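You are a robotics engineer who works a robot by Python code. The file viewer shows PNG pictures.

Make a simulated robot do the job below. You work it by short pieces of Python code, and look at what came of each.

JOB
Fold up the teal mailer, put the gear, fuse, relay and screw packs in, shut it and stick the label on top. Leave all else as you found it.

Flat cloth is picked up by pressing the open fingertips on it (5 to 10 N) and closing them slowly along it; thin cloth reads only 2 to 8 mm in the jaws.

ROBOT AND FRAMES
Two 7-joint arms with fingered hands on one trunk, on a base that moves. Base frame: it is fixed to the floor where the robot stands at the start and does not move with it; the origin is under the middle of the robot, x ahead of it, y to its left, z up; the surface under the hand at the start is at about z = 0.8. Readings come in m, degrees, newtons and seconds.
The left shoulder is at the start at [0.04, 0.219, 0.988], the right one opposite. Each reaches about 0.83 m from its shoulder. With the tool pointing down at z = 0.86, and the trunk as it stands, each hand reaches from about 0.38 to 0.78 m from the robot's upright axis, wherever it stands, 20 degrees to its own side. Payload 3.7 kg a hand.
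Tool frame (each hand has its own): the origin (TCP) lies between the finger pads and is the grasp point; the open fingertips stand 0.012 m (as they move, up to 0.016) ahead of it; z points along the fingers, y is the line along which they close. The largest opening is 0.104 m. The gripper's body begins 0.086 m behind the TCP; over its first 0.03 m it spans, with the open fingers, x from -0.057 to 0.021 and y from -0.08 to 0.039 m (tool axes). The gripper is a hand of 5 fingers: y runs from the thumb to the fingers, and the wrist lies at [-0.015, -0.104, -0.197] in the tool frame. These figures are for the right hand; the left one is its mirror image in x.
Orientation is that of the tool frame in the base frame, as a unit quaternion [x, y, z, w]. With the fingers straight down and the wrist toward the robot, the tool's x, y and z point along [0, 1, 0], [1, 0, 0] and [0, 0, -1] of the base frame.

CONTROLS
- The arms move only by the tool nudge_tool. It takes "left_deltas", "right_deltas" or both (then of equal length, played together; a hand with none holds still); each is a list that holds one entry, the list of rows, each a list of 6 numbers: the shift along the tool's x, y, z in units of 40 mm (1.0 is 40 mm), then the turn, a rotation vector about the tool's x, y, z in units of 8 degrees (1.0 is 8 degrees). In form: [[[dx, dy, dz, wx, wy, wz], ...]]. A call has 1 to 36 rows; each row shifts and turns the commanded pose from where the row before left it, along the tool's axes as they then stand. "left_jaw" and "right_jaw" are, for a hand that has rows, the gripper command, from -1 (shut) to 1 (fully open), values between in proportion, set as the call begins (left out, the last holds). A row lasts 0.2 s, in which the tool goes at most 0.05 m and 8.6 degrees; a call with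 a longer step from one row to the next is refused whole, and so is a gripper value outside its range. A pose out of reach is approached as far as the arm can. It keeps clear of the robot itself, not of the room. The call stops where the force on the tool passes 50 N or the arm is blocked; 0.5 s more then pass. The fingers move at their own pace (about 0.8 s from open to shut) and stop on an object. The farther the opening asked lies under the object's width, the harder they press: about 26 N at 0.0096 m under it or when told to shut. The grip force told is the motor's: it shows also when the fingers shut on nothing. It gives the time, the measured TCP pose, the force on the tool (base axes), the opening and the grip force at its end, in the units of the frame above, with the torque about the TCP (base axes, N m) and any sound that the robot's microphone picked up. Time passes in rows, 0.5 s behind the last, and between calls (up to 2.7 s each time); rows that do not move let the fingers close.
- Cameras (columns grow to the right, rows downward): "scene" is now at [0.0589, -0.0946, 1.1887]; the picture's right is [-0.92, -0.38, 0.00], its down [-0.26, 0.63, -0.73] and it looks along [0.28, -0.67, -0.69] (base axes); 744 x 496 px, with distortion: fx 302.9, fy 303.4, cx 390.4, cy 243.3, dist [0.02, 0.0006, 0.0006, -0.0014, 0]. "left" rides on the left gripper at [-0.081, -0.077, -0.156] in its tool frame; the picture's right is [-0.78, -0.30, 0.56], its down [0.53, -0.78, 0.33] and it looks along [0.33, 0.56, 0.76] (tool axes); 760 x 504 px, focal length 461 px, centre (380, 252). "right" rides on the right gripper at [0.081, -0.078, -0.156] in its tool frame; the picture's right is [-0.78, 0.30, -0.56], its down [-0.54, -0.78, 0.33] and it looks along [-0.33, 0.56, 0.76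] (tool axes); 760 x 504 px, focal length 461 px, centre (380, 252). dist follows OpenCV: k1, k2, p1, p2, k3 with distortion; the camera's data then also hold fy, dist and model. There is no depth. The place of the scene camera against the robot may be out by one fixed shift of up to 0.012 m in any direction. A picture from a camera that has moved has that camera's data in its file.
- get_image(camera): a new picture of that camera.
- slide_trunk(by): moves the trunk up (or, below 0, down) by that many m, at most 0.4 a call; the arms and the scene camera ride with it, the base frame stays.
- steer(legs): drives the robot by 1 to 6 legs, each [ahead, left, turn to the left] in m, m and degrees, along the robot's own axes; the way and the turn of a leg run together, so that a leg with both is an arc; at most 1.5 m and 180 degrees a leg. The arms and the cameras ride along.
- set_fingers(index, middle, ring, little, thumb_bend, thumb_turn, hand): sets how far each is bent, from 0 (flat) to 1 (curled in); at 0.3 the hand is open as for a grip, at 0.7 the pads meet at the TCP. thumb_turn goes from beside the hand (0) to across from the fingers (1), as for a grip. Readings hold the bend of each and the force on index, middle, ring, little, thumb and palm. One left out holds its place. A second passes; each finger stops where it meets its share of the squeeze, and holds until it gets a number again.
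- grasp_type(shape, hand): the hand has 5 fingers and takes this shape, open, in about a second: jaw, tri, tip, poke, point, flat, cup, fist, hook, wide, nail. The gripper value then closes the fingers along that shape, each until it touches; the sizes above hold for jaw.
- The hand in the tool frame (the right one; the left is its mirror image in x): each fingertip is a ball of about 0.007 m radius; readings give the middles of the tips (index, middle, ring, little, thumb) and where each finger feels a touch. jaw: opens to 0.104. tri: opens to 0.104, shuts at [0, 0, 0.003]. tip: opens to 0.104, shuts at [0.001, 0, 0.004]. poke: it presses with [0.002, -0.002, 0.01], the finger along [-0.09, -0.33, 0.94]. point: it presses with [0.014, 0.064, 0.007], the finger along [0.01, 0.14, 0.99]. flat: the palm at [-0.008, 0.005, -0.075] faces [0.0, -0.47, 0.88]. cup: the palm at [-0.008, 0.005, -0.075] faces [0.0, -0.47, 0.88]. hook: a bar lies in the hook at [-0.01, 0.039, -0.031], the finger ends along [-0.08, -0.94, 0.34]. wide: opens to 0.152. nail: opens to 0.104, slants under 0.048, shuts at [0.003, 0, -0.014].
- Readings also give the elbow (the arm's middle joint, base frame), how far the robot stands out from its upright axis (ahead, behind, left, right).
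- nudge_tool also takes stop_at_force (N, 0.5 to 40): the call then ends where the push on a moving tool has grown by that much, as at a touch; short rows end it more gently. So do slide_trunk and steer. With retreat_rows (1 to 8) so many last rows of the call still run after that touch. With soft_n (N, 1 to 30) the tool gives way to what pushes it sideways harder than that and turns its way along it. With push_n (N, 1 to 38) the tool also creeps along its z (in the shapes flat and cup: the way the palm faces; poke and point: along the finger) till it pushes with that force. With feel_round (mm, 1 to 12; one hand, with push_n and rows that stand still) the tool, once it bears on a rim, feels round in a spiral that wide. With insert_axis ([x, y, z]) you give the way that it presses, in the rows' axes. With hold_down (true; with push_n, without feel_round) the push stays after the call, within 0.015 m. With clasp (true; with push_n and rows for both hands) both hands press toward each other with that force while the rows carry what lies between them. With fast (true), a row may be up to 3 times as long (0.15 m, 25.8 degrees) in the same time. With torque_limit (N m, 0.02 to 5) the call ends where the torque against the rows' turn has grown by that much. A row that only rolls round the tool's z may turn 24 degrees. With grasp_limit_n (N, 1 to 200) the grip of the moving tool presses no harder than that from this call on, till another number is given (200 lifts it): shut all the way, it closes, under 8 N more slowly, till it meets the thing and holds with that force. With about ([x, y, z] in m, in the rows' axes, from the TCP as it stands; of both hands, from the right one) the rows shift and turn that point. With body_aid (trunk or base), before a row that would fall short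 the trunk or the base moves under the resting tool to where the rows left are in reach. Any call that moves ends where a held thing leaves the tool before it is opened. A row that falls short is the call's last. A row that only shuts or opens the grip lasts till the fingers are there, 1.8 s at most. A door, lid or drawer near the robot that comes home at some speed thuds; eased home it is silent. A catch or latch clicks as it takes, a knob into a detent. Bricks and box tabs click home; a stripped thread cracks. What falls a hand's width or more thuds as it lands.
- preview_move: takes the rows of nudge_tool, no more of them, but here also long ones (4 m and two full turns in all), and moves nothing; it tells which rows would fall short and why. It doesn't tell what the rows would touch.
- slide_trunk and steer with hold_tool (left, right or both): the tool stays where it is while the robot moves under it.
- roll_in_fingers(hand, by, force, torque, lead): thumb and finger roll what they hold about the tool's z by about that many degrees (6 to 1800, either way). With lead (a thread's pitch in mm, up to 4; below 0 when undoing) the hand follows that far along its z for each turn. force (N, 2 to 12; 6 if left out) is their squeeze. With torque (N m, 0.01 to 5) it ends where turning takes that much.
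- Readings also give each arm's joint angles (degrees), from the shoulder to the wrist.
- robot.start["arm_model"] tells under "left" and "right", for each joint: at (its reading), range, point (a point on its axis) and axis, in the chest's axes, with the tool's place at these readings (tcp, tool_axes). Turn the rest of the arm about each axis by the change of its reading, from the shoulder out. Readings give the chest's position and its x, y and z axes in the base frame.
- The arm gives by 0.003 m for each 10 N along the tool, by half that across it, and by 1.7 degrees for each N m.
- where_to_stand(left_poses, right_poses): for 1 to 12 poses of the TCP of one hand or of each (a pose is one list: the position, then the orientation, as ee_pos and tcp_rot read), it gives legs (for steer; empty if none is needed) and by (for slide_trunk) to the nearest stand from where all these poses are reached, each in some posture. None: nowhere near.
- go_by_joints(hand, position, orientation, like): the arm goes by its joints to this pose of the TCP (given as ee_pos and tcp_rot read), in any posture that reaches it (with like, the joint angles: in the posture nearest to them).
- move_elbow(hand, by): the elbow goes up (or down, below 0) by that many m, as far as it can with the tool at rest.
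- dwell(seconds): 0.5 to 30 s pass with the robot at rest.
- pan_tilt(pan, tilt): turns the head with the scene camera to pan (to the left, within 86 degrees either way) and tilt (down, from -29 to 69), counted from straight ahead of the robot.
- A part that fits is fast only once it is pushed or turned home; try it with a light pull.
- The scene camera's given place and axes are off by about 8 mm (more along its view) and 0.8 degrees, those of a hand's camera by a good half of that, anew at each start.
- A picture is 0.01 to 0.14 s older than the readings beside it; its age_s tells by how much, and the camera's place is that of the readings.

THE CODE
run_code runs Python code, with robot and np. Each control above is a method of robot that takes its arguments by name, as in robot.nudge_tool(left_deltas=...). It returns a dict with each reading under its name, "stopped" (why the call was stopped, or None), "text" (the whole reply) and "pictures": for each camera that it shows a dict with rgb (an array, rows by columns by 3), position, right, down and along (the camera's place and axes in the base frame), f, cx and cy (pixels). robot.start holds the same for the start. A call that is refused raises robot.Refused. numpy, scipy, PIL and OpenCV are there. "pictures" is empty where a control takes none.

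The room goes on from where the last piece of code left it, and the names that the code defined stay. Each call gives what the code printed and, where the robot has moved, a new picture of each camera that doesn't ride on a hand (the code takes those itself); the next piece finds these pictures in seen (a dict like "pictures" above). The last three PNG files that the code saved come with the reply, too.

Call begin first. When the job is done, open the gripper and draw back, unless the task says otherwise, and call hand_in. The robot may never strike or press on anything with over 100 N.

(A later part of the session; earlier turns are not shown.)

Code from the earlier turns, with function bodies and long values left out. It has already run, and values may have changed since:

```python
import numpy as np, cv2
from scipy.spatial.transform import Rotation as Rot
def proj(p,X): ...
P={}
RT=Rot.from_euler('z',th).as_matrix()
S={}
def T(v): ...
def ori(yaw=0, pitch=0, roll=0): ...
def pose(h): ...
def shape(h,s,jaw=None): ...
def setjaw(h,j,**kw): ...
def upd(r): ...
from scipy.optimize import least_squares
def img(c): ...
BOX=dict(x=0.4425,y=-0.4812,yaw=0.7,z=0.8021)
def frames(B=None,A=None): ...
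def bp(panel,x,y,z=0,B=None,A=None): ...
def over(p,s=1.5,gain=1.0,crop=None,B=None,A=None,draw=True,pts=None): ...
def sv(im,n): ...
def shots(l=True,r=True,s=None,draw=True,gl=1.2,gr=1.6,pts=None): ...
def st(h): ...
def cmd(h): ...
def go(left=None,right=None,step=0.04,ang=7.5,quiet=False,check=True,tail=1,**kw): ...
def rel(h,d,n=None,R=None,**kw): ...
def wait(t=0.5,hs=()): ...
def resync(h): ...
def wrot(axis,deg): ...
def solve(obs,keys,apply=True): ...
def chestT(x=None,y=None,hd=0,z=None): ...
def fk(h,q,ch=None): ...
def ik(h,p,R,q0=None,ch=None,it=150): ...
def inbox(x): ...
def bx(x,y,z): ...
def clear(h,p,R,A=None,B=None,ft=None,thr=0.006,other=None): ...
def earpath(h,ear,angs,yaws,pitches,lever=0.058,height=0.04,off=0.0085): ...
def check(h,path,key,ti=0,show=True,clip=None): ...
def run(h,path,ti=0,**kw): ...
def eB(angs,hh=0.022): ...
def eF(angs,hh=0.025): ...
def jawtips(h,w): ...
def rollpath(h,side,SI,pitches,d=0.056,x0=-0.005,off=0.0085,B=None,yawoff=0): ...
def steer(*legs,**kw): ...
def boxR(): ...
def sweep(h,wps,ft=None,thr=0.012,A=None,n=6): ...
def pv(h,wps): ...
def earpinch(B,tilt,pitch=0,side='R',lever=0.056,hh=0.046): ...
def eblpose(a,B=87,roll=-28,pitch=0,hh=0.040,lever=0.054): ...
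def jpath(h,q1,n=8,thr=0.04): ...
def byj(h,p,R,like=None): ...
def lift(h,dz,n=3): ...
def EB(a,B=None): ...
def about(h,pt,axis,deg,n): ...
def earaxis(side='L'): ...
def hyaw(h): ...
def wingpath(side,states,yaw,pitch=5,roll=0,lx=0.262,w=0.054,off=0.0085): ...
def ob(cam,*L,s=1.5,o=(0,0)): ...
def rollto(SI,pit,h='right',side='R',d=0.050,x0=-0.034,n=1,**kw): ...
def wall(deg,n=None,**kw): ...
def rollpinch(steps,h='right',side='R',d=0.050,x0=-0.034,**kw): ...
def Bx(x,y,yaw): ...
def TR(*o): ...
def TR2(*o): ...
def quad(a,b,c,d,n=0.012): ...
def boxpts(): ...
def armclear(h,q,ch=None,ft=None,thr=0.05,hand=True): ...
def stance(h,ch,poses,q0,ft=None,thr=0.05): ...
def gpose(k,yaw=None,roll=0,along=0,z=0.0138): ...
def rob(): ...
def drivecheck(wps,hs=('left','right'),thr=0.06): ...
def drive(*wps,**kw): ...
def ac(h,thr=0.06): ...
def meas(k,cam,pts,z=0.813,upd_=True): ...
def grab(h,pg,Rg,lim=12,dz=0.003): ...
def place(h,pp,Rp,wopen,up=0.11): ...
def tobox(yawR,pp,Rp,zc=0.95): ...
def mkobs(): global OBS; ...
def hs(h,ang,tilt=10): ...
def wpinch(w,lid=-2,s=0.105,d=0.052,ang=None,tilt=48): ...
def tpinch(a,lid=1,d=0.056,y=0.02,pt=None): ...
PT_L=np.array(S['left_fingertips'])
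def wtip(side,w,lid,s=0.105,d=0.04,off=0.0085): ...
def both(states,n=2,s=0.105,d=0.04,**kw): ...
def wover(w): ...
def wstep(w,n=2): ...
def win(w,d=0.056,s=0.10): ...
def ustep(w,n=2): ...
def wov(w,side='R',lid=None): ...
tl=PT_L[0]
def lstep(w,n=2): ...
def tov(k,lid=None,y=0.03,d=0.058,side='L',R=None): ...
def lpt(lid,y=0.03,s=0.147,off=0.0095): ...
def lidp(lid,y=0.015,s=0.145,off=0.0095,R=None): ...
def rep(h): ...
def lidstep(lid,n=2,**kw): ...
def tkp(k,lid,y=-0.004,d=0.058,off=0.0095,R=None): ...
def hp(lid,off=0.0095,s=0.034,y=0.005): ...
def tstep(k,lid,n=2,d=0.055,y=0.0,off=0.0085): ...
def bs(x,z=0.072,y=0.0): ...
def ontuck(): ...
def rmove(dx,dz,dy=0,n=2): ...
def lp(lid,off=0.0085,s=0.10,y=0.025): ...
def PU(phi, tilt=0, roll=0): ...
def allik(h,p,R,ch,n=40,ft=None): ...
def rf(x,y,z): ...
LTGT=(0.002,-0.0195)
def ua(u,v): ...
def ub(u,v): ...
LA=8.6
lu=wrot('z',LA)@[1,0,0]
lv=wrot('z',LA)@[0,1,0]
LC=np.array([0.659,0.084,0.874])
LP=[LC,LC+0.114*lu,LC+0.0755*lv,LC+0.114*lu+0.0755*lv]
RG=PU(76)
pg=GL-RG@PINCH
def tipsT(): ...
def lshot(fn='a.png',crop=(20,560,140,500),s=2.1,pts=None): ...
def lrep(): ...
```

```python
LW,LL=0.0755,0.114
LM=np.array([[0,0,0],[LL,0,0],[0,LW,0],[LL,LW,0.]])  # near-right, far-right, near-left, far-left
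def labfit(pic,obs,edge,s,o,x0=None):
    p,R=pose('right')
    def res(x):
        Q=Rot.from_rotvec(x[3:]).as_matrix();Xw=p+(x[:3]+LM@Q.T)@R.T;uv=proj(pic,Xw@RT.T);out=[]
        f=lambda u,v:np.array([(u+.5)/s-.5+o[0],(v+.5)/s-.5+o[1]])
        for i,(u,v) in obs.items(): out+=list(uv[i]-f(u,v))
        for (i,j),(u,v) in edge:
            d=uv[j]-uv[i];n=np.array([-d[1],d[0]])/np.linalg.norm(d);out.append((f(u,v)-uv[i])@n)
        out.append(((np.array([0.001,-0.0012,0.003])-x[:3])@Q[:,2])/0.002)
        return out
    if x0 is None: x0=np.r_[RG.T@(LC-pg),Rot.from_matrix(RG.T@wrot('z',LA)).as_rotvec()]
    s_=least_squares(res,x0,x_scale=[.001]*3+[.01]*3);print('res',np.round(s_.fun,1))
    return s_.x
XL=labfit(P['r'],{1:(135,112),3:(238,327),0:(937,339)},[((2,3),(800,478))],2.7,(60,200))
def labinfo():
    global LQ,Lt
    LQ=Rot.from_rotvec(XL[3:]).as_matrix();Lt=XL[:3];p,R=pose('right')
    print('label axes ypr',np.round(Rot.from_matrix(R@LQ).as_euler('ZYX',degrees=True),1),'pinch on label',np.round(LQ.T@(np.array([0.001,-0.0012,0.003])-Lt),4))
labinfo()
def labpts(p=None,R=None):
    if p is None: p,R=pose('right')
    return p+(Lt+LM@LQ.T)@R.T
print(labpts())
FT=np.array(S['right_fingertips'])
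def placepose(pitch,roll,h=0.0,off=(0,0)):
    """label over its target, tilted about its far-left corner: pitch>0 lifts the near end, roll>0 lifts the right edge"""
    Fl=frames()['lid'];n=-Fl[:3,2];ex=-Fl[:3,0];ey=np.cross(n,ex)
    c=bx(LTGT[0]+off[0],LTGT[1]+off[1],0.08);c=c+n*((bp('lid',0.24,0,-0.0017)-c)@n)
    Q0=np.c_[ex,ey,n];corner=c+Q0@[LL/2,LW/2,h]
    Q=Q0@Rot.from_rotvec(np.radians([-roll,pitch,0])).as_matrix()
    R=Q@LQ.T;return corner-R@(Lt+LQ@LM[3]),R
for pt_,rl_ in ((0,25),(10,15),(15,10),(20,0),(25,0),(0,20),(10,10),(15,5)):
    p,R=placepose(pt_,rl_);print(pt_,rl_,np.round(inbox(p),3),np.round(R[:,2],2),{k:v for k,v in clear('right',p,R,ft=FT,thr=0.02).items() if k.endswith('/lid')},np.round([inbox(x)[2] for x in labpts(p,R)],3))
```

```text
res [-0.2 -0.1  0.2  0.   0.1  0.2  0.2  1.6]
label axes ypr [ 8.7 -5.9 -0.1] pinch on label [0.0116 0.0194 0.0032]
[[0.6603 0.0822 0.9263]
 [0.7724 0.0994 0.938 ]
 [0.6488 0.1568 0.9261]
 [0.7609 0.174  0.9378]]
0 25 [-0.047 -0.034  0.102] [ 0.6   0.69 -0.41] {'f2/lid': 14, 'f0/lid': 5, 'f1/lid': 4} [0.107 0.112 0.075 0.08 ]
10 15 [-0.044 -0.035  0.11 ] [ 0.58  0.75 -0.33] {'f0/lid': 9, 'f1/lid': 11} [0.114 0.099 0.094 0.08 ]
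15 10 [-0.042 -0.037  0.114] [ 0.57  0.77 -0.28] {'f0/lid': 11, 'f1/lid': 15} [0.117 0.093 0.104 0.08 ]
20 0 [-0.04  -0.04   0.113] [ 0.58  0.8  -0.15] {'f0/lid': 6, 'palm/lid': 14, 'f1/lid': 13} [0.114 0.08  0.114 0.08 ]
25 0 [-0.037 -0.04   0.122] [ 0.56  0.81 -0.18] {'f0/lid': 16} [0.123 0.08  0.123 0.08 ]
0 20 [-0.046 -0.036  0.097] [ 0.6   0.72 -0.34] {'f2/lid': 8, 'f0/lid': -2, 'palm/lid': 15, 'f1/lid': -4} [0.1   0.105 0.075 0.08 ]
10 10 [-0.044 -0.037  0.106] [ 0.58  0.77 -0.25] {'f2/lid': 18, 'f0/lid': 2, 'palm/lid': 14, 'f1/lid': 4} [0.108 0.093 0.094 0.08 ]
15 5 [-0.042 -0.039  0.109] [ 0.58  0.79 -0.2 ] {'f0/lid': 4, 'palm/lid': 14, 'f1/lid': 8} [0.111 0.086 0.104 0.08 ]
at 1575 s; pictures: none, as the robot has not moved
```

```python
wp=[(np.array([0.675,0.02,0.95]),PU(76)),(np.array([0.678,-0.08,0.975]),PU(70)),(np.array([0.68,-0.17,0.99]),PU(62))]
print(pv('right',wp));stance('right',chestT(),wp,S['right_joint angles'],thr=0.07)
go(right=wp,step=0.02);lrep()
pP,RP=placepose(20,0)
RLp=ori(BOX['yaw']-40,0,0);pLp=bx(0.048,-0.0195,0.092)-RLp@tl
for st_ in ((-0.115,-0.34,-15),(-0.115,-0.33,-5),(-0.13,-0.35,0),(-0.10,-0.36,-10)):
    c=chestT(*st_,1.17);print(st_)
    stance('right',c,[(pP,RP),(pP+[0,0,0.08],RP)],[30,50,-50,100,-75,40,-45],ft=FT,thr=0.08)
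    stance('left',c,[(pLp,RLp)],[80,15,-80,70,65,-65,20],ft=PT_L,thr=0.08)
lshot('a.png',crop=(0,760,0,504),s=1.5,pts=list(labpts()))
```

```text
every row is in reach
  err0.000 [ 54  56 -60  91 -95  37 -18] sh [ 0.19 -0.31  1.17] el [ 0.47 -0.43  1.07] wr [ 0.61 -0.17  1.05] {}
  err0.000 [ 49  74 -57 102 -89  33 -16] sh [ 0.19 -0.31  1.17] el [ 0.44 -0.51  1.11] wr [ 0.6  -0.26  1.08] {}
  err0.000 [ 43  90 -57 109 -82  24 -16] sh [ 0.19 -0.31  1.17] el [ 0.4  -0.56  1.16] wr [ 0.57 -0.34  1.09] {}
R p[ 0.6784 -0.1731  0.9876] err[-1.6 -3.1 -2.4] z[0.47 0.88 0.  ] y[-0.  0. -1.] F[ 0.7  0.1 -0.3] w0.0017 ff[5.7, 0.1, 0.0, 0.0, 5.5, 0.0] el[ 0.4  -0.56  1.17] q[42, 90, -57, 110, -82, 24, -15]
     touch [(0, array([ 0.0007, -0.0013,  0.0028]), array([ 0.6804, -0.171 ,  0.9889])), (4, array([ 0.0001, -0.001 ,  0.0033]), array([ 0.6801, -0.1702,  0.9886]))]
F [ 0.7 -0.  -0.3] ff [5.7, 0.1, 0.0, 0.0, 5.5, 0.0] w 0.0017 [array([-0.0153, -0.2563,  0.1095]), array([-0.0187, -0.2552,  0.1206])]
(-0.115, -0.34, -15)
  err0.000 [ 56  39 -56  77 -76  69 -34] sh [-0.13 -0.56  1.17] el [ 0.03 -0.8   1.04] wr [ 0.32 -0.74  1.05] {'hand/box': 8}
  err0.000 [ 63  41 -55  82 -74  75 -26] sh [-0.13 -0.56  1.17] el [ 0.04 -0.81  1.07] wr [ 0.32 -0.74  1.13] {}
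  err0.000 [ 75  12 -79  65  65 -55  14] sh [-0.02 -0.14  1.17] el [ 0.29 -0.17  1.09] wr [ 0.42 -0.43  1.09] {'hand/box': 7}
(-0.115, -0.33, -5)
  err0.000 [ 47  55 -50  87 -72  65 -33] sh [-0.1  -0.55  1.17] el [ 0.03 -0.81  1.05] wr [ 0.32 -0.74  1.05] {'hand/box': 8}
  err0.000 [ 55  57 -49  91 -70  71 -25] sh [-0.1  -0.55  1.17] el [ 0.04 -0.82  1.08] wr [ 0.32 -0.74  1.13] {}
  err0.000 [ 76  -7 -78  45  70 -53   1] sh [-0.06 -0.11  1.17] el [ 0.24 -0.2   1.1 ] wr [ 0.42 -0.43  1.09] {'hand/box': 7}
(-0.13, -0.35, 0)
  err0.000 [ 44  60 -49  90 -71  61 -31] sh [-0.09 -0.57  1.17] el [ 0.04 -0.83  1.06] wr [ 0.32 -0.74  1.05] {'hand/box': 8}
  err0.000 [ 52  62 -47  94 -70  68 -22] sh [-0.09 -0.57  1.17] el [ 0.05 -0.84  1.08] wr [ 0.32 -0.74  1.13] {}
  err0.000 [ 77 -16 -76  31  76 -52 -12] sh [-0.09 -0.13  1.17] el [ 0.2  -0.23  1.11] wr [ 0.42 -0.43  1.09] {'hand/box': 7}
(-0.1, -0.36, -10)
  err0.000 [ 51  48 -55  89 -76  64 -28] sh [-0.1  -0.58  1.17] el [ 0.04 -0.83  1.04] wr [ 0.32 -0.74  1.05] {'hand/box': 8}
  err0.000 [ 59  50 -53  93 -74  70 -20] sh [-0.1  -0.58  1.17] el [ 0.05 -0.84  1.07] wr [ 0.32 -0.74  1.13] {}
  err0.000 [ 75   9 -80  67  65 -55  14] sh [-0.02 -0.15  1.17] el [ 0.28 -0.17  1.09] wr [ 0.42 -0.43  1.09] {'hand/box': 7}
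at 1579 s; pictures: scene, a.png
```

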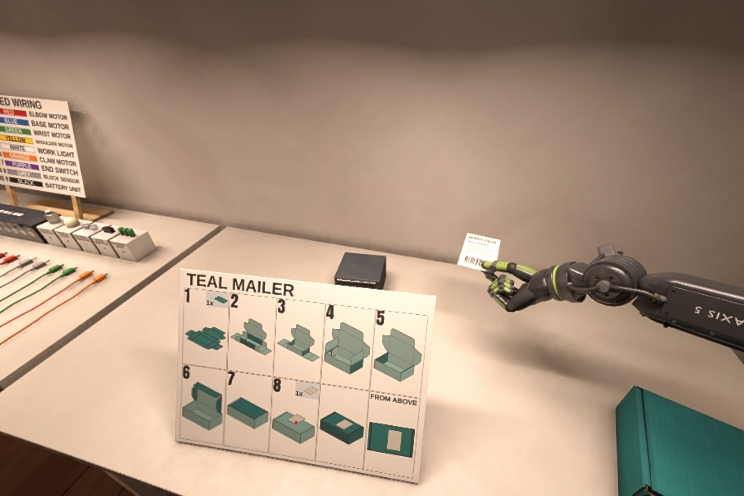

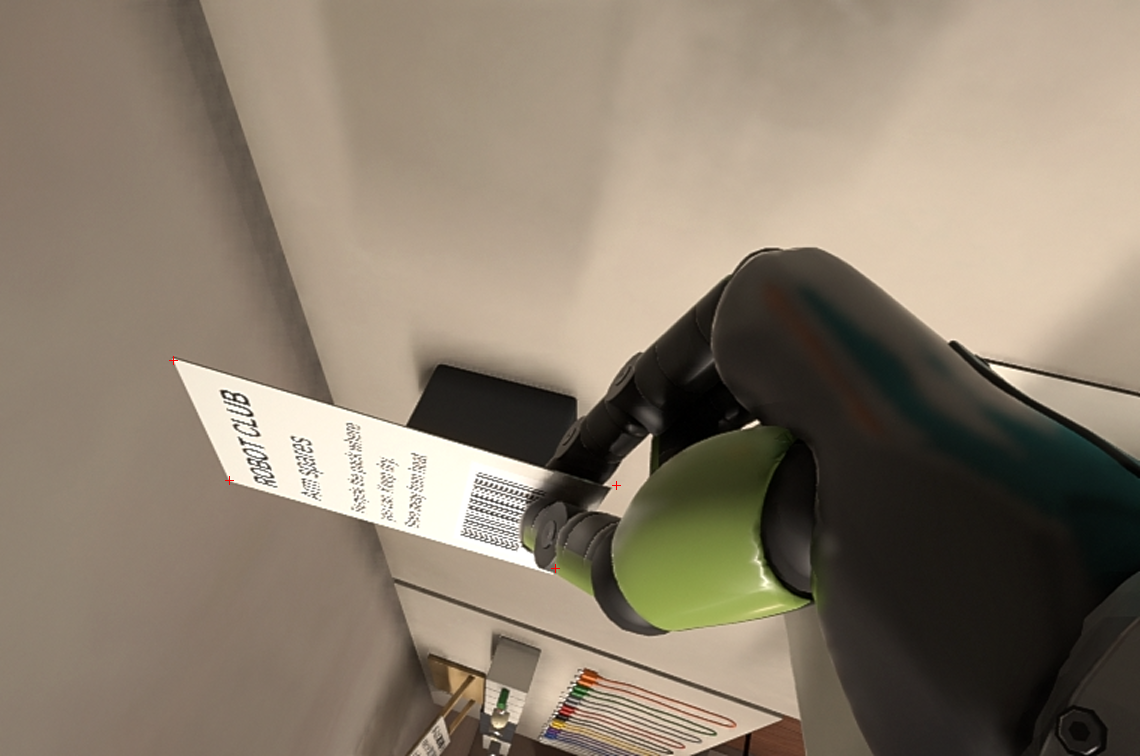

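```python
def labauto(pic=None,show=None):
    pic=pic or P['r'];im=pic['rgb'].astype(np.float32)
    c=cv2.resize(im[190:430,60:460],None,fx=3,fy=3,interpolation=cv2.INTER_CUBIC)
    return np.clip(c,0,255).astype(np.uint8)
a=labauto();print(np.array(S['right_fingertips'])[[0,4]])
wait(3);P['r']=img('right');b=labauto();lrep();print(np.array(S['right_fingertips'])[[0,4]],S.get('right_touch'))
sv(np.vstack([a[100:640,:1140],b[100:640,:1140]]),'a.png')
```

```text
[[ 0.0027  0.0041  0.003 ]
 [-0.0007 -0.007   0.0019]]
F [-0.6 -0.1 -0.3] ff [5.6, 0.1, 0.1, 0.0, 5.6, 0.1] w 0.0017 [array([-0.0152, -0.2562,  0.1095]), array([-0.0186, -0.2551,  0.1206])]
[[ 0.0027  0.0041  0.003 ]
 [-0.0007 -0.007   0.0019]] [[0.0008, -0.001, 0.0037], None, None, None, [0.0011, -0.0011, 0.0035]]
at 1582 s; pictures: scene, a.png
```

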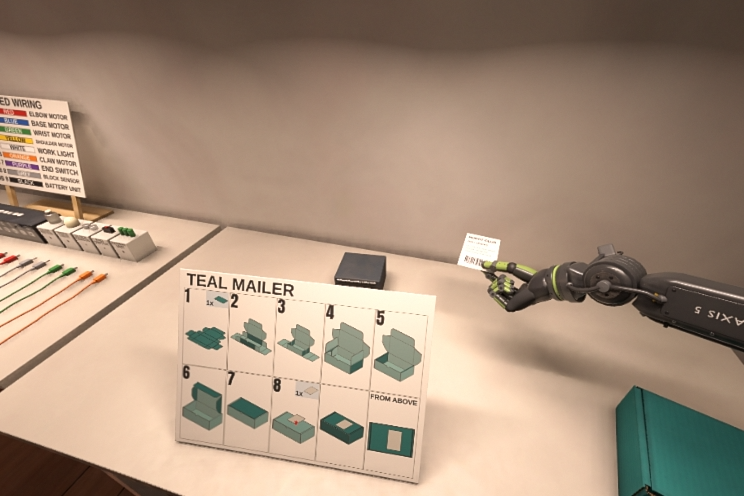

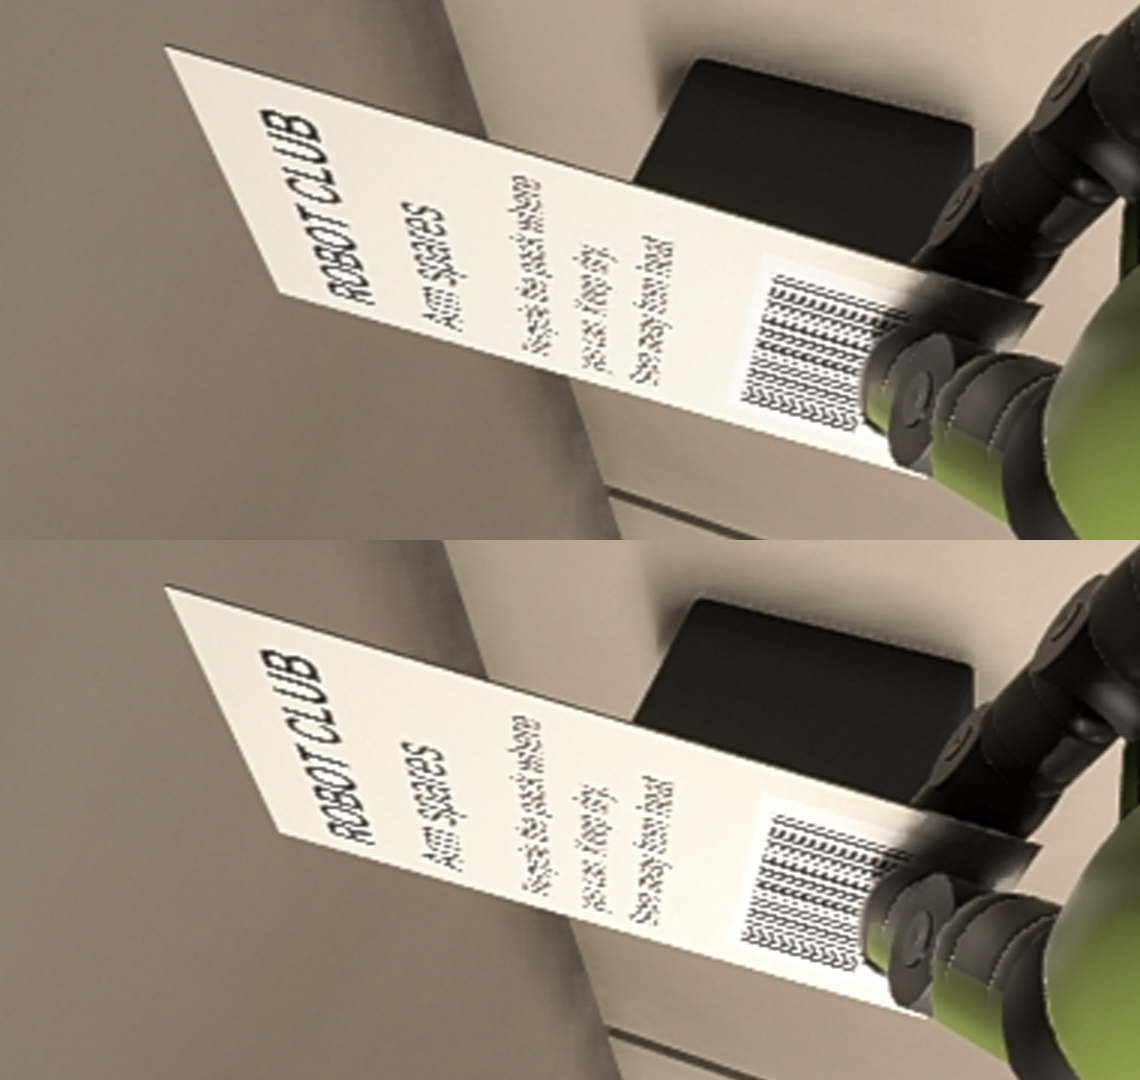

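```python
wps=[(-0.05,-0.2,33),(-0.15,-0.25,28),(-0.24,-0.28,19)]
print(drivecheck(wps,thr=0.1))
drive(*wps);st('right');ac('right',0.12)
drive((-0.25,-0.32,-3),hold_tool='right');st('right');ac('right',0.12);ac('left',0.2)
upd(robot.pan_tilt(pan=-12,tilt=45))
pu=np.array([0.22,-0.27,1.0]);Ru_=ori(-20,0)
q,e,pts=ik('left',pu,Ru_,[80,40,-85,110,55,-70,55]);print(np.round(q),e)
q0=np.array(S['left_joint angles'])
for t_ in np.linspace(0,1,8):
    qq=q0+(q-q0)*t_;print(np.round(fk('left',qq)[0],2),armclear('left',qq,thr=0.15))
lshot('a.png',crop=(0,760,0,504),s=1.5,pts=list(labpts()))
```

```text
{'r:hand/box': 65}
base [-0.2363 -0.2817] 19.2 chest z 1.1681 [0.529, 0.343, 0.623, 0.597]
R p[ 0.3737 -0.4784  0.9885] z[0.7  0.71 0.  ] y[ 0.    0.01 -1.  ] F[ 0.2 -0.   0. ] w0.0017 ff[5.7, 0.0, 0.1, 0.1, 5.6, 0.0] el[-0.   -0.77  1.17] q[42, 90, -57, 110, -82, 24, -15]
     touch [(0, array([0.0011, 0.    , 0.0025]), array([ 0.3762, -0.4774,  0.9885])), (4, array([ 0.0013, -0.001 ,  0.0034]), array([ 0.377 , -0.4769,  0.9895]))]
   arm right {'hand/box': 77}
base [-0.2466 -0.3249] -2.5 chest z 1.167 [0.649, 0.341, 0.623, 0.504]
R p[ 0.3783 -0.4724  0.9869] z[ 0.7   0.71 -0.  ] y[-0.01  0.   -1.  ] F[-0.7  0.8 -0.4] w0.0012 ff[5.8, 0.1, 0.0, 0.0, 5.6, 0.0] el[-0.02 -0.76  1.06] q[60, 44, -58, 90, -101, 47, -13]
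     touch [(0, array([0.0001, 0.    , 0.0037]), array([ 0.381 , -0.4698,  0.9869])), (4, array([ 0.0009, -0.0006,  0.0031]), array([ 0.3812, -0.4708,  0.9875]))]
   arm right {'hand/box': 73}
   arm left {}
[ 87.  38. -81. 118.  59. -81.  63.] 3.118592178855942e-06
[0.08 0.23 0.87] {}
[0.22 0.09 0.92] {'hand/card': 131}
[ 0.29 -0.07  1.  ] {'hand/card': 123}
[ 0.29 -0.2   1.06] {}
[ 0.26 -0.3   1.09] {}
[ 0.22 -0.34  1.07] {}
[ 0.21 -0.33  1.03] {}
[ 0.22 -0.27  1.  ] {}
at 1590 s; pictures: scene, a.png
```

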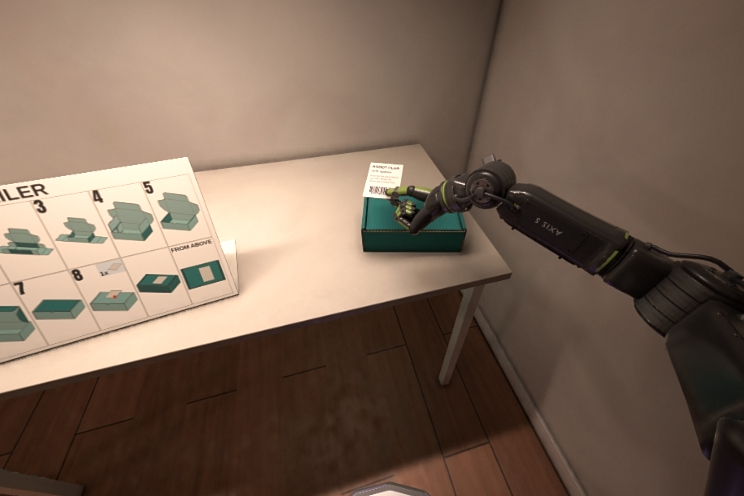

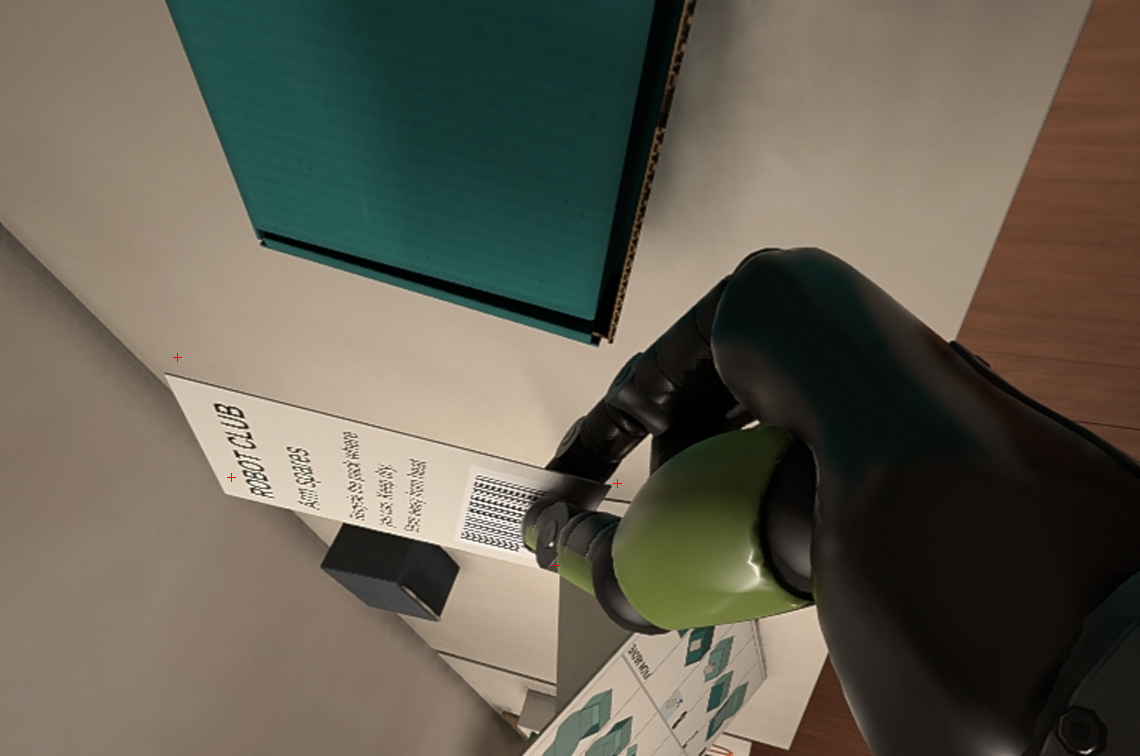

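```python
pu=np.array([0.21,-0.24,1.0])
byj('left',pu,Ru_,like=[87,38,-81,118,59,-81,63]);ac('left',0.15)
shape('left','point')
STB=(-0.125,-0.335,-14)
print(drivecheck([STB],hs=('left',),thr=0.12))
# right hand to above its target first
pP,RP=placepose(20,0);Rc=cmd('right')[1]
wp=[(pP+[-0.02,0,0.08],RP)]
print(pv('right',wp));stance('right',chestT(),wp,S['right_joint angles'],ft=FT,thr=0.1)
go(right=wp,step=0.02,ang=4);lrep()
drive(STB,hold_tool='right');st('right');st('left');ac('right',0.12);ac('left',0.12)
upd(robot.pan_tilt(pan=0,tilt=45));wait(0.5)
shots(l=True,r=True,s=(280,520,130,330),gr=1.1,pts=list(labpts()))
```

```text
L p[ 0.2109 -0.2394  1.    ] err[0.9 0.6 0. ] z[-0.  0. -1.] y[ 0.94 -0.34 -0.  ] F[ 0.3 -0.6  0.4] w0.0002 ff[0.0, 0.0, 0.0, 0.0, 0.0, 0.0] el[0.05 0.09 1.14] q[83, 44, -76, 123, 59, -82, 60]
   arm left {}
{'l:hand/box': 118}
every row is in reach
  err0.000 [ 69  42 -54  57 -71  79 -38] sh [-0.22 -0.54  1.17] el [ 0.01 -0.75  1.09] wr [ 0.3  -0.74  1.13] {'hand/box': 83}
R p[ 0.3804 -0.5792  0.9962] err[-2.   1.2  0.9] z[ 0.58  0.8  -0.16] y[-0.39  0.1  -0.92] F[ 0.5 -0.6 -0.1] w0.0005 ff[5.7, 0.0, 0.1, 0.1, 5.7, 0.0] el[ 0.   -0.75  1.09] q[68, 42, -53, 59, -73, 79, -36]
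     touch [(0, array([ 0.0011, -0.0013,  0.0024]), array([ 0.3831, -0.578 ,  0.9966])), (4, array([ 0.0014, -0.0012,  0.0024]), array([ 0.3833, -0.5782,  0.9964]))]
F [ 0.4 -0.6 -0.1] ff [5.7, 0.0, 0.1, 0.1, 5.7, 0.0] w 0.0005 [array([-0.3724, -0.6132,  0.117 ]), array([-0.371 , -0.6145,  0.1289])]
base [-0.123  -0.3304] -14.599999999999998 chest z 1.1684 [0.569, 0.339, 0.495, 0.507]
R p[ 0.3802 -0.5818  0.9965] z[ 0.58  0.8  -0.16] y[-0.39  0.1  -0.92] F[ 0.2 -0.7 -0.3] w0.0005 ff[5.7, 0.1, 0.1, 0.0, 5.7, 0.0] el[ 0.01 -0.81  1.07] q[63, 44, -54, 86, -73, 74, -24]
     touch [(0, array([ 0.001 , -0.0012,  0.0029]), array([ 0.3831, -0.5802,  0.9968])), (4, array([ 0.0009, -0.0006,  0.0029]), array([ 0.3828, -0.5801,  0.9963]))]
L p[ 0.3383 -0.3457  0.9995] z[ 0.  0. -1.] y[ 0.85 -0.53  0.  ] F[-0.9  0.2 -0.3] w0.0962 ff[0.0, 0.0, 0.0, 0.1, 0.0, 0.0] el[0.25 0.01 1.15] q[83, 44, -76, 123, 59, -82, 61]
   arm right {'hand/box': 86, 'elbow/rwall': 115}
   arm left {'hand/box': 115}
at 1604 s; pictures: scene, l.png, r.png, s.png
```

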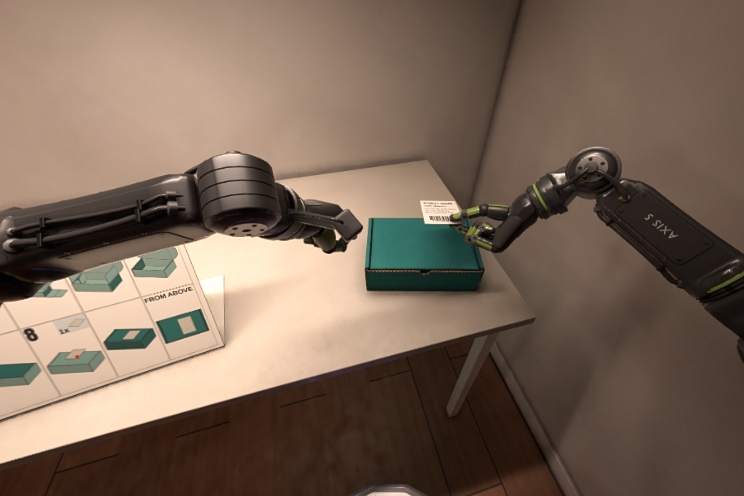

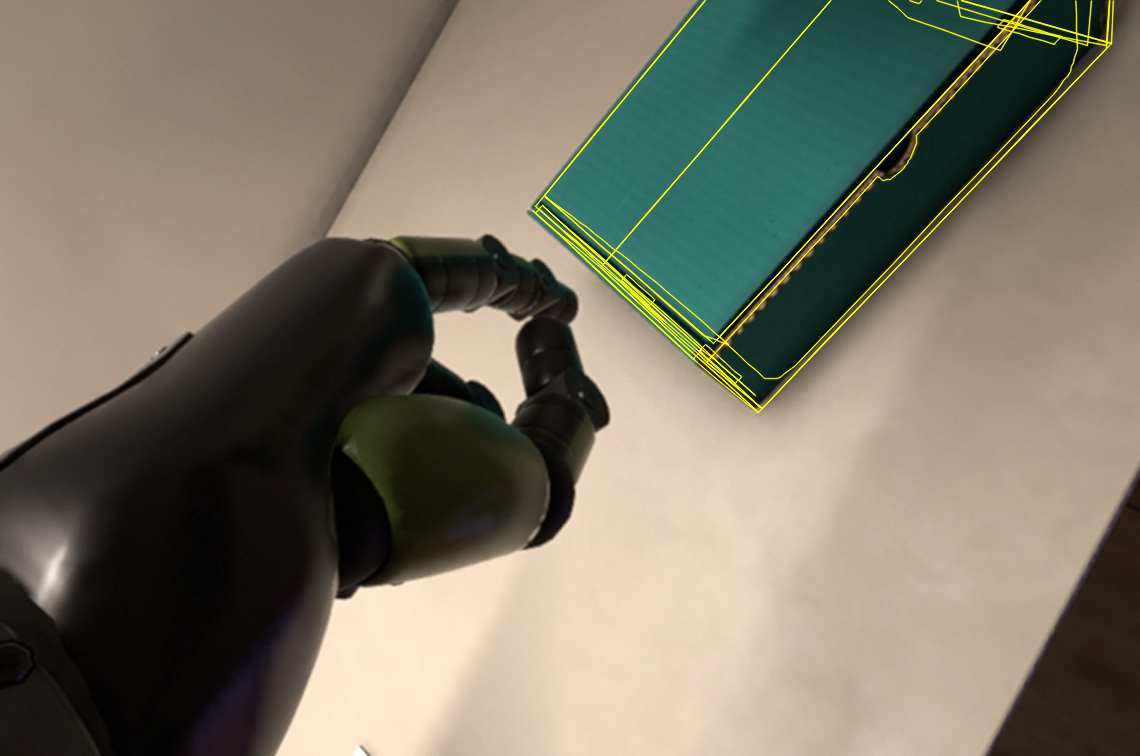

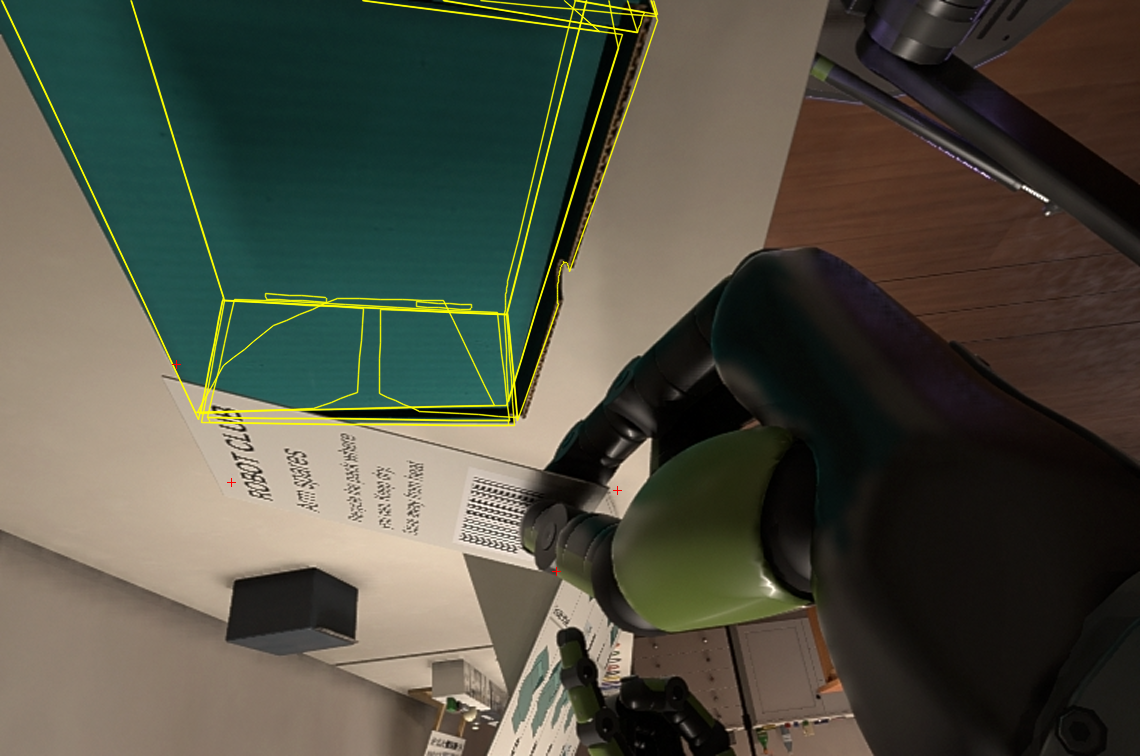

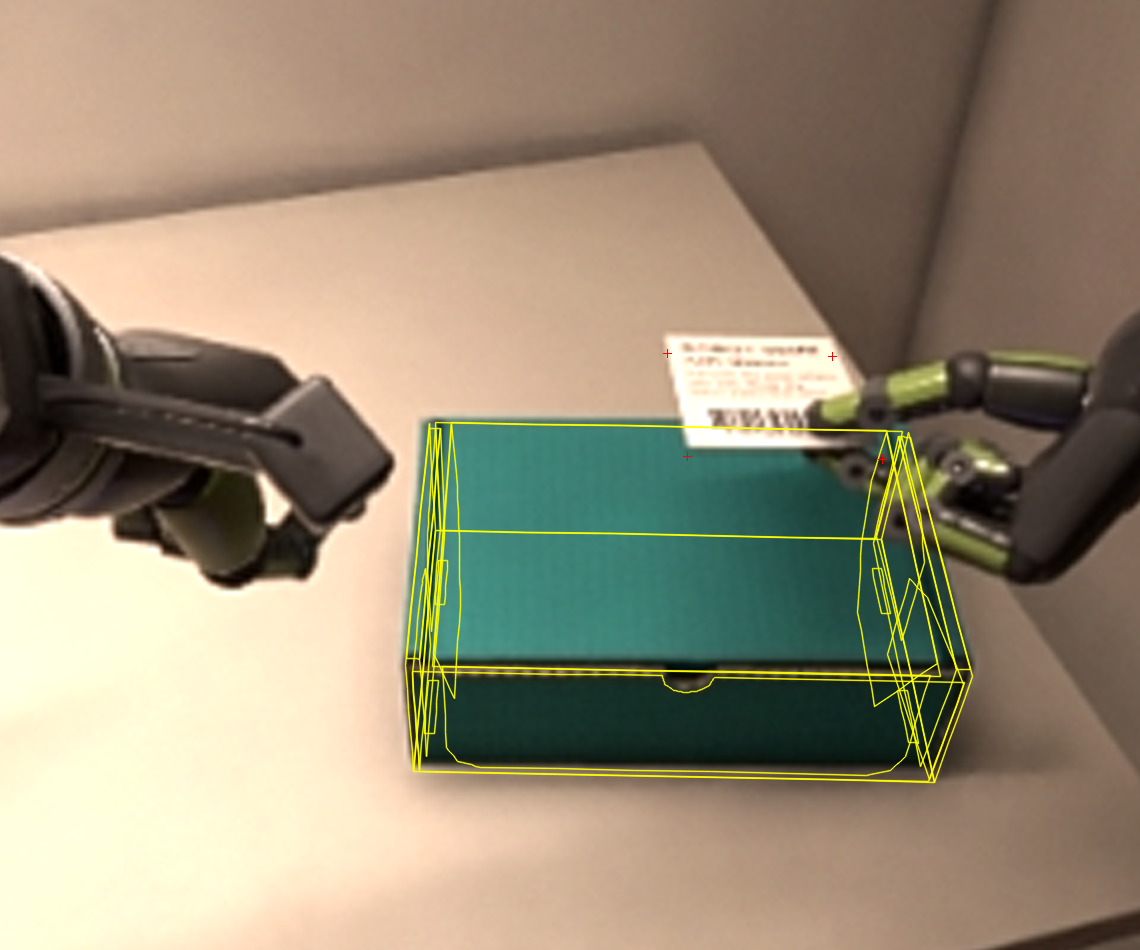

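```python
XL=labfit(P['r'],{1:(163,377),3:(223,494),0:(610,489)},[((2,3),(500,561))],1.5,(0,0),XL);labinfo()
solve(ob('l',(531,211,'B',0.161,0.122),(759,407,'base',-0.082,0.125),(878,176,'F',-0.159,0.0115),(914,137,'F',-0.159,-0.0115),(706,336,'lid',0.32,0.1135))+ob('r',(526,417,'F',-0.159,0.122),(570,268,'F',-0.159,-0.0115),(652,16,'F',-0.159,-0.122),(611,36,'lid',0.32,-0.1135)),['x','y','yaw','B','F'])
FT=np.array(S['right_fingertips'])
pP,RP=placepose(20,0);print(inbox(pP),clear('right',pP,RP,ft=FT,thr=0.015))
resync('right')
go(right=[(pP+[0,0,0.02],RP)],step=0.015,ang=3)
RLp=ori(BOX['yaw']-40,0,0)
wpl=[(bx(0.0,0.10,0.17)-RLp@tl,RLp),(bx(0.045,-0.005,0.145)-RLp@tl,RLp)]
print(sweep('left',wpl,thr=0.02),pv('left',wpl))
go(left=wpl);wait(0.6);lrep()
def tgt():
    Fl=frames()['lid'];n=-Fl[:3,2];ex=-Fl[:3,0];ey=np.cross(n,ex)
    c=bx(LTGT[0],LTGT[1],0.08);c=c+n*((bp('lid',0.24,0,-0.0017)-c)@n)
    return c+(LM-[LL/2,LW/2,0])@np.c_[ex,ey,n].T
shots(l=True,r=True,s=None,gr=1.1,pts=list(labpts())+list(tgt()))
```

```text
res [-0.2 -0.3  0.1  0.4  0.   0.4 -0.2  1.2]
label axes ypr [-14.5  15.9   0.4] pinch on label [0.01   0.0193 0.0024]
{'x': 0.4531, 'y': -0.5516, 'yaw': -14.1, 'B': 88.2, 'F': 87.6} res [ 0.5 -2.5  0.1  3.1  1.1 -0.4  2.2 -2.3  1.8  1.4 -3.3  1.5  0.   1.1
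  0.4  0.7 -2.1  0.8]
[-0.0411 -0.0404  0.1158] {'f0/F': 13, 'f1/F': 15, 'f0/lid': 7, 'f1/lid': 14, 'f0/tuck': 11, 'f1/tuck': 15, 'f0/eFR': 15, 'f0/wR': 12, 'f0/SR': 13, 'palm/SR': 13, 'f0/rR': 10, 'palm/rR': 12, 'f0/IR': 10, 'palm/IR': 12}
R p[ 0.4033 -0.5808  0.937 ] err[-0.2 -0.  -0.9] z[ 0.57  0.8  -0.19] y[-0.43  0.1  -0.9 ] F[ 0.2  0.3 -0.6] w0.0005 ff[5.7, 0.1, 0.0, 0.0, 5.8, 0.0] el[ 0.04 -0.79  1.05] q[61, 38, -57, 74, -74, 74, -31]
     touch [(0, array([ 0.0009, -0.0015,  0.003 ]), array([ 0.4062, -0.5791,  0.9374])), (4, array([ 0.0018, -0.001 ,  0.0035]), array([ 0.4069, -0.5792,  0.9365]))]
{} every row is in reach
L p[ 0.4688 -0.5063  0.9469] err[-1.1  2.3 -0.5] z[-0.  0. -1.] y[ 0.59 -0.81 -0.  ] F[ 0.4  0.8 -0.2] w0.0962 ff[0.1, 0.0, 0.0, 0.0, 0.1, 0.0] el[ 0.28 -0.15  1.12] q[82, 13, -78, 66, 71, -60, 14]
F [-0.6 -0.4  0. ] ff [5.7, 0.0, 0.0, 0.1, 5.7, 0.1] w 0.0005 [array([-0.3506, -0.6188,  0.0584]), array([-0.3486, -0.6201,  0.0702])]
at 1609 s; pictures: scene, l.png, r.png
```

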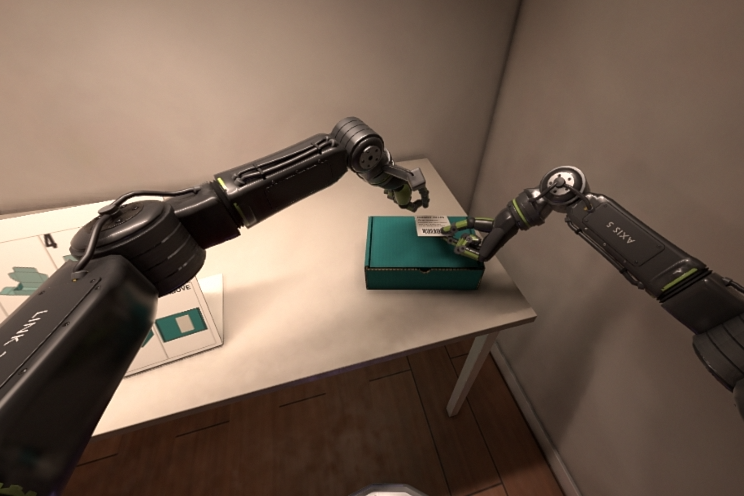

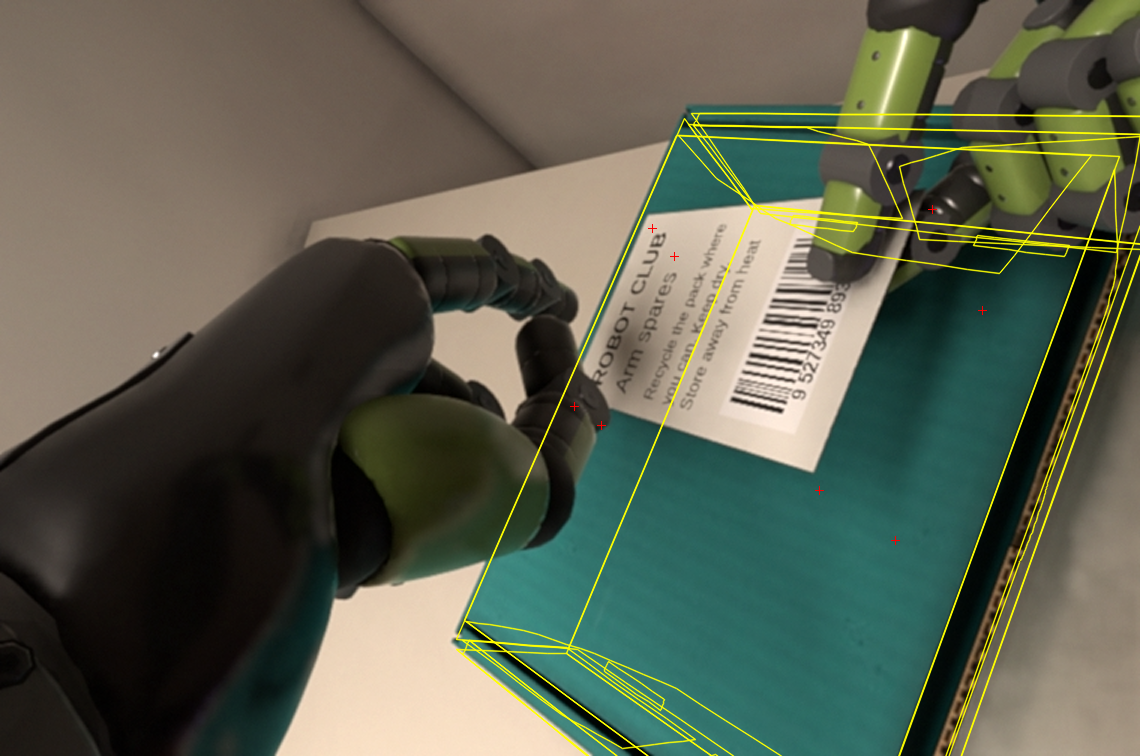

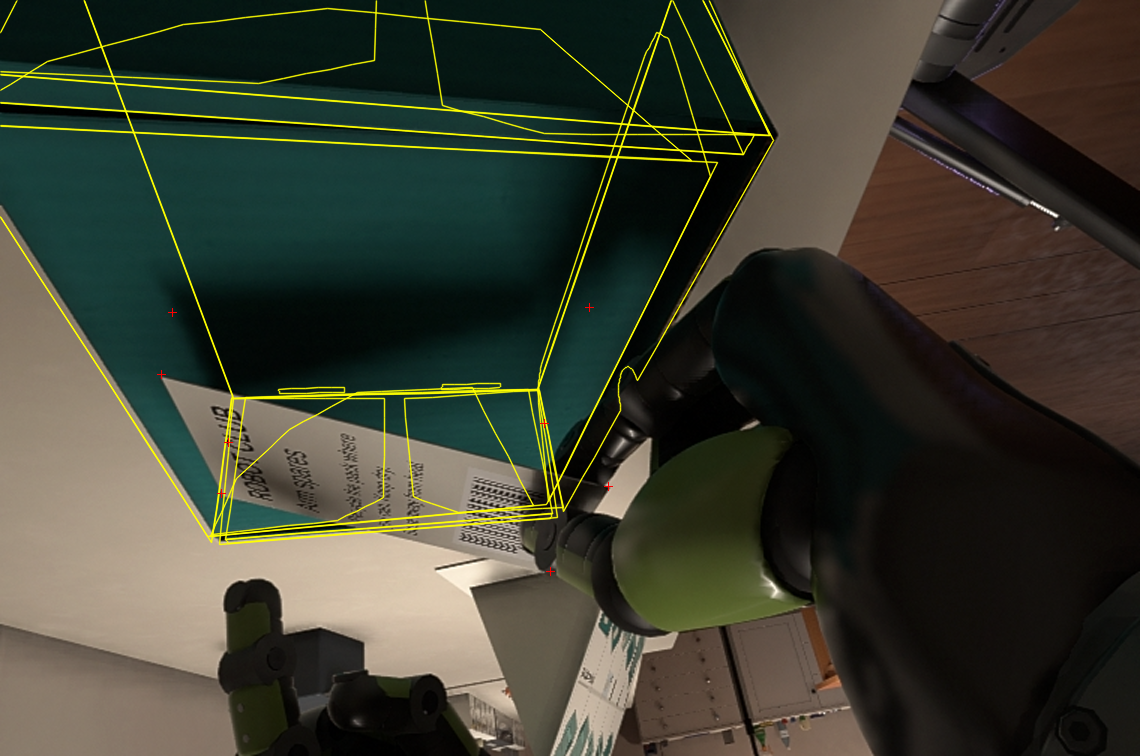

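```python
X_,e=TR(('l',647,215),('r',162,377));print(inbox(X_),e,inbox(labpts()[1]),inbox(tgt()[1]))
go(right=[(pP+[0,0,0.004],RP,4)],left=[(bx(0.05,0.025,0.135)-RLp@tl,RLp,4)]);wait(0.5);lrep()
shots(l=True,r=True,s=None,gr=1.4,draw=False,pts=list(tgt()))
```

```text
[ 0.0587 -0.0619  0.1041] [1.7 1.7] [ 0.0588 -0.0587  0.1003] [ 0.059  -0.0572  0.0801]
L p[ 0.4823 -0.4808  0.936 ] err[ 0.3 -0.1 -1.4] z[-0.  0. -1.] y[ 0.59 -0.81 -0.  ] F[-0.2 -0.6  0.4] w0.0962 ff[0.0, 0.1, 0.1, 0.1, 0.0, 0.1] el[ 0.28 -0.13  1.12] q[80, 17, -78, 66, 71, -58, 10]
R p[ 0.4036 -0.5807  0.92  ] err[ 0.2  0.1 -1.9] z[ 0.57  0.8  -0.19] y[-0.44  0.1  -0.89] F[-0.3 -0.1  0.2] w0.0005 ff[5.7, 0.0, 0.0, 0.0, 5.7, 0.1] el[ 0.03 -0.79  1.05] q[59, 38, -57, 73, -75, 73, -33]
     touch [(0, array([ 0.001 , -0.0013,  0.0027]), array([ 0.4064, -0.5792,  0.9203])), (4, array([ 0.001 , -0.001 ,  0.0034]), array([ 0.4067, -0.5786,  0.9199]))]
F [0.4 0.4 0.3] ff [5.6, 0.1, 0.0, 0.0, 5.7, 0.1] w 0.0005 [array([-0.35  , -0.6182,  0.0409]), array([-0.348 , -0.6196,  0.0526])]
at 1611 s; pictures: scene, l.png, r.png
```

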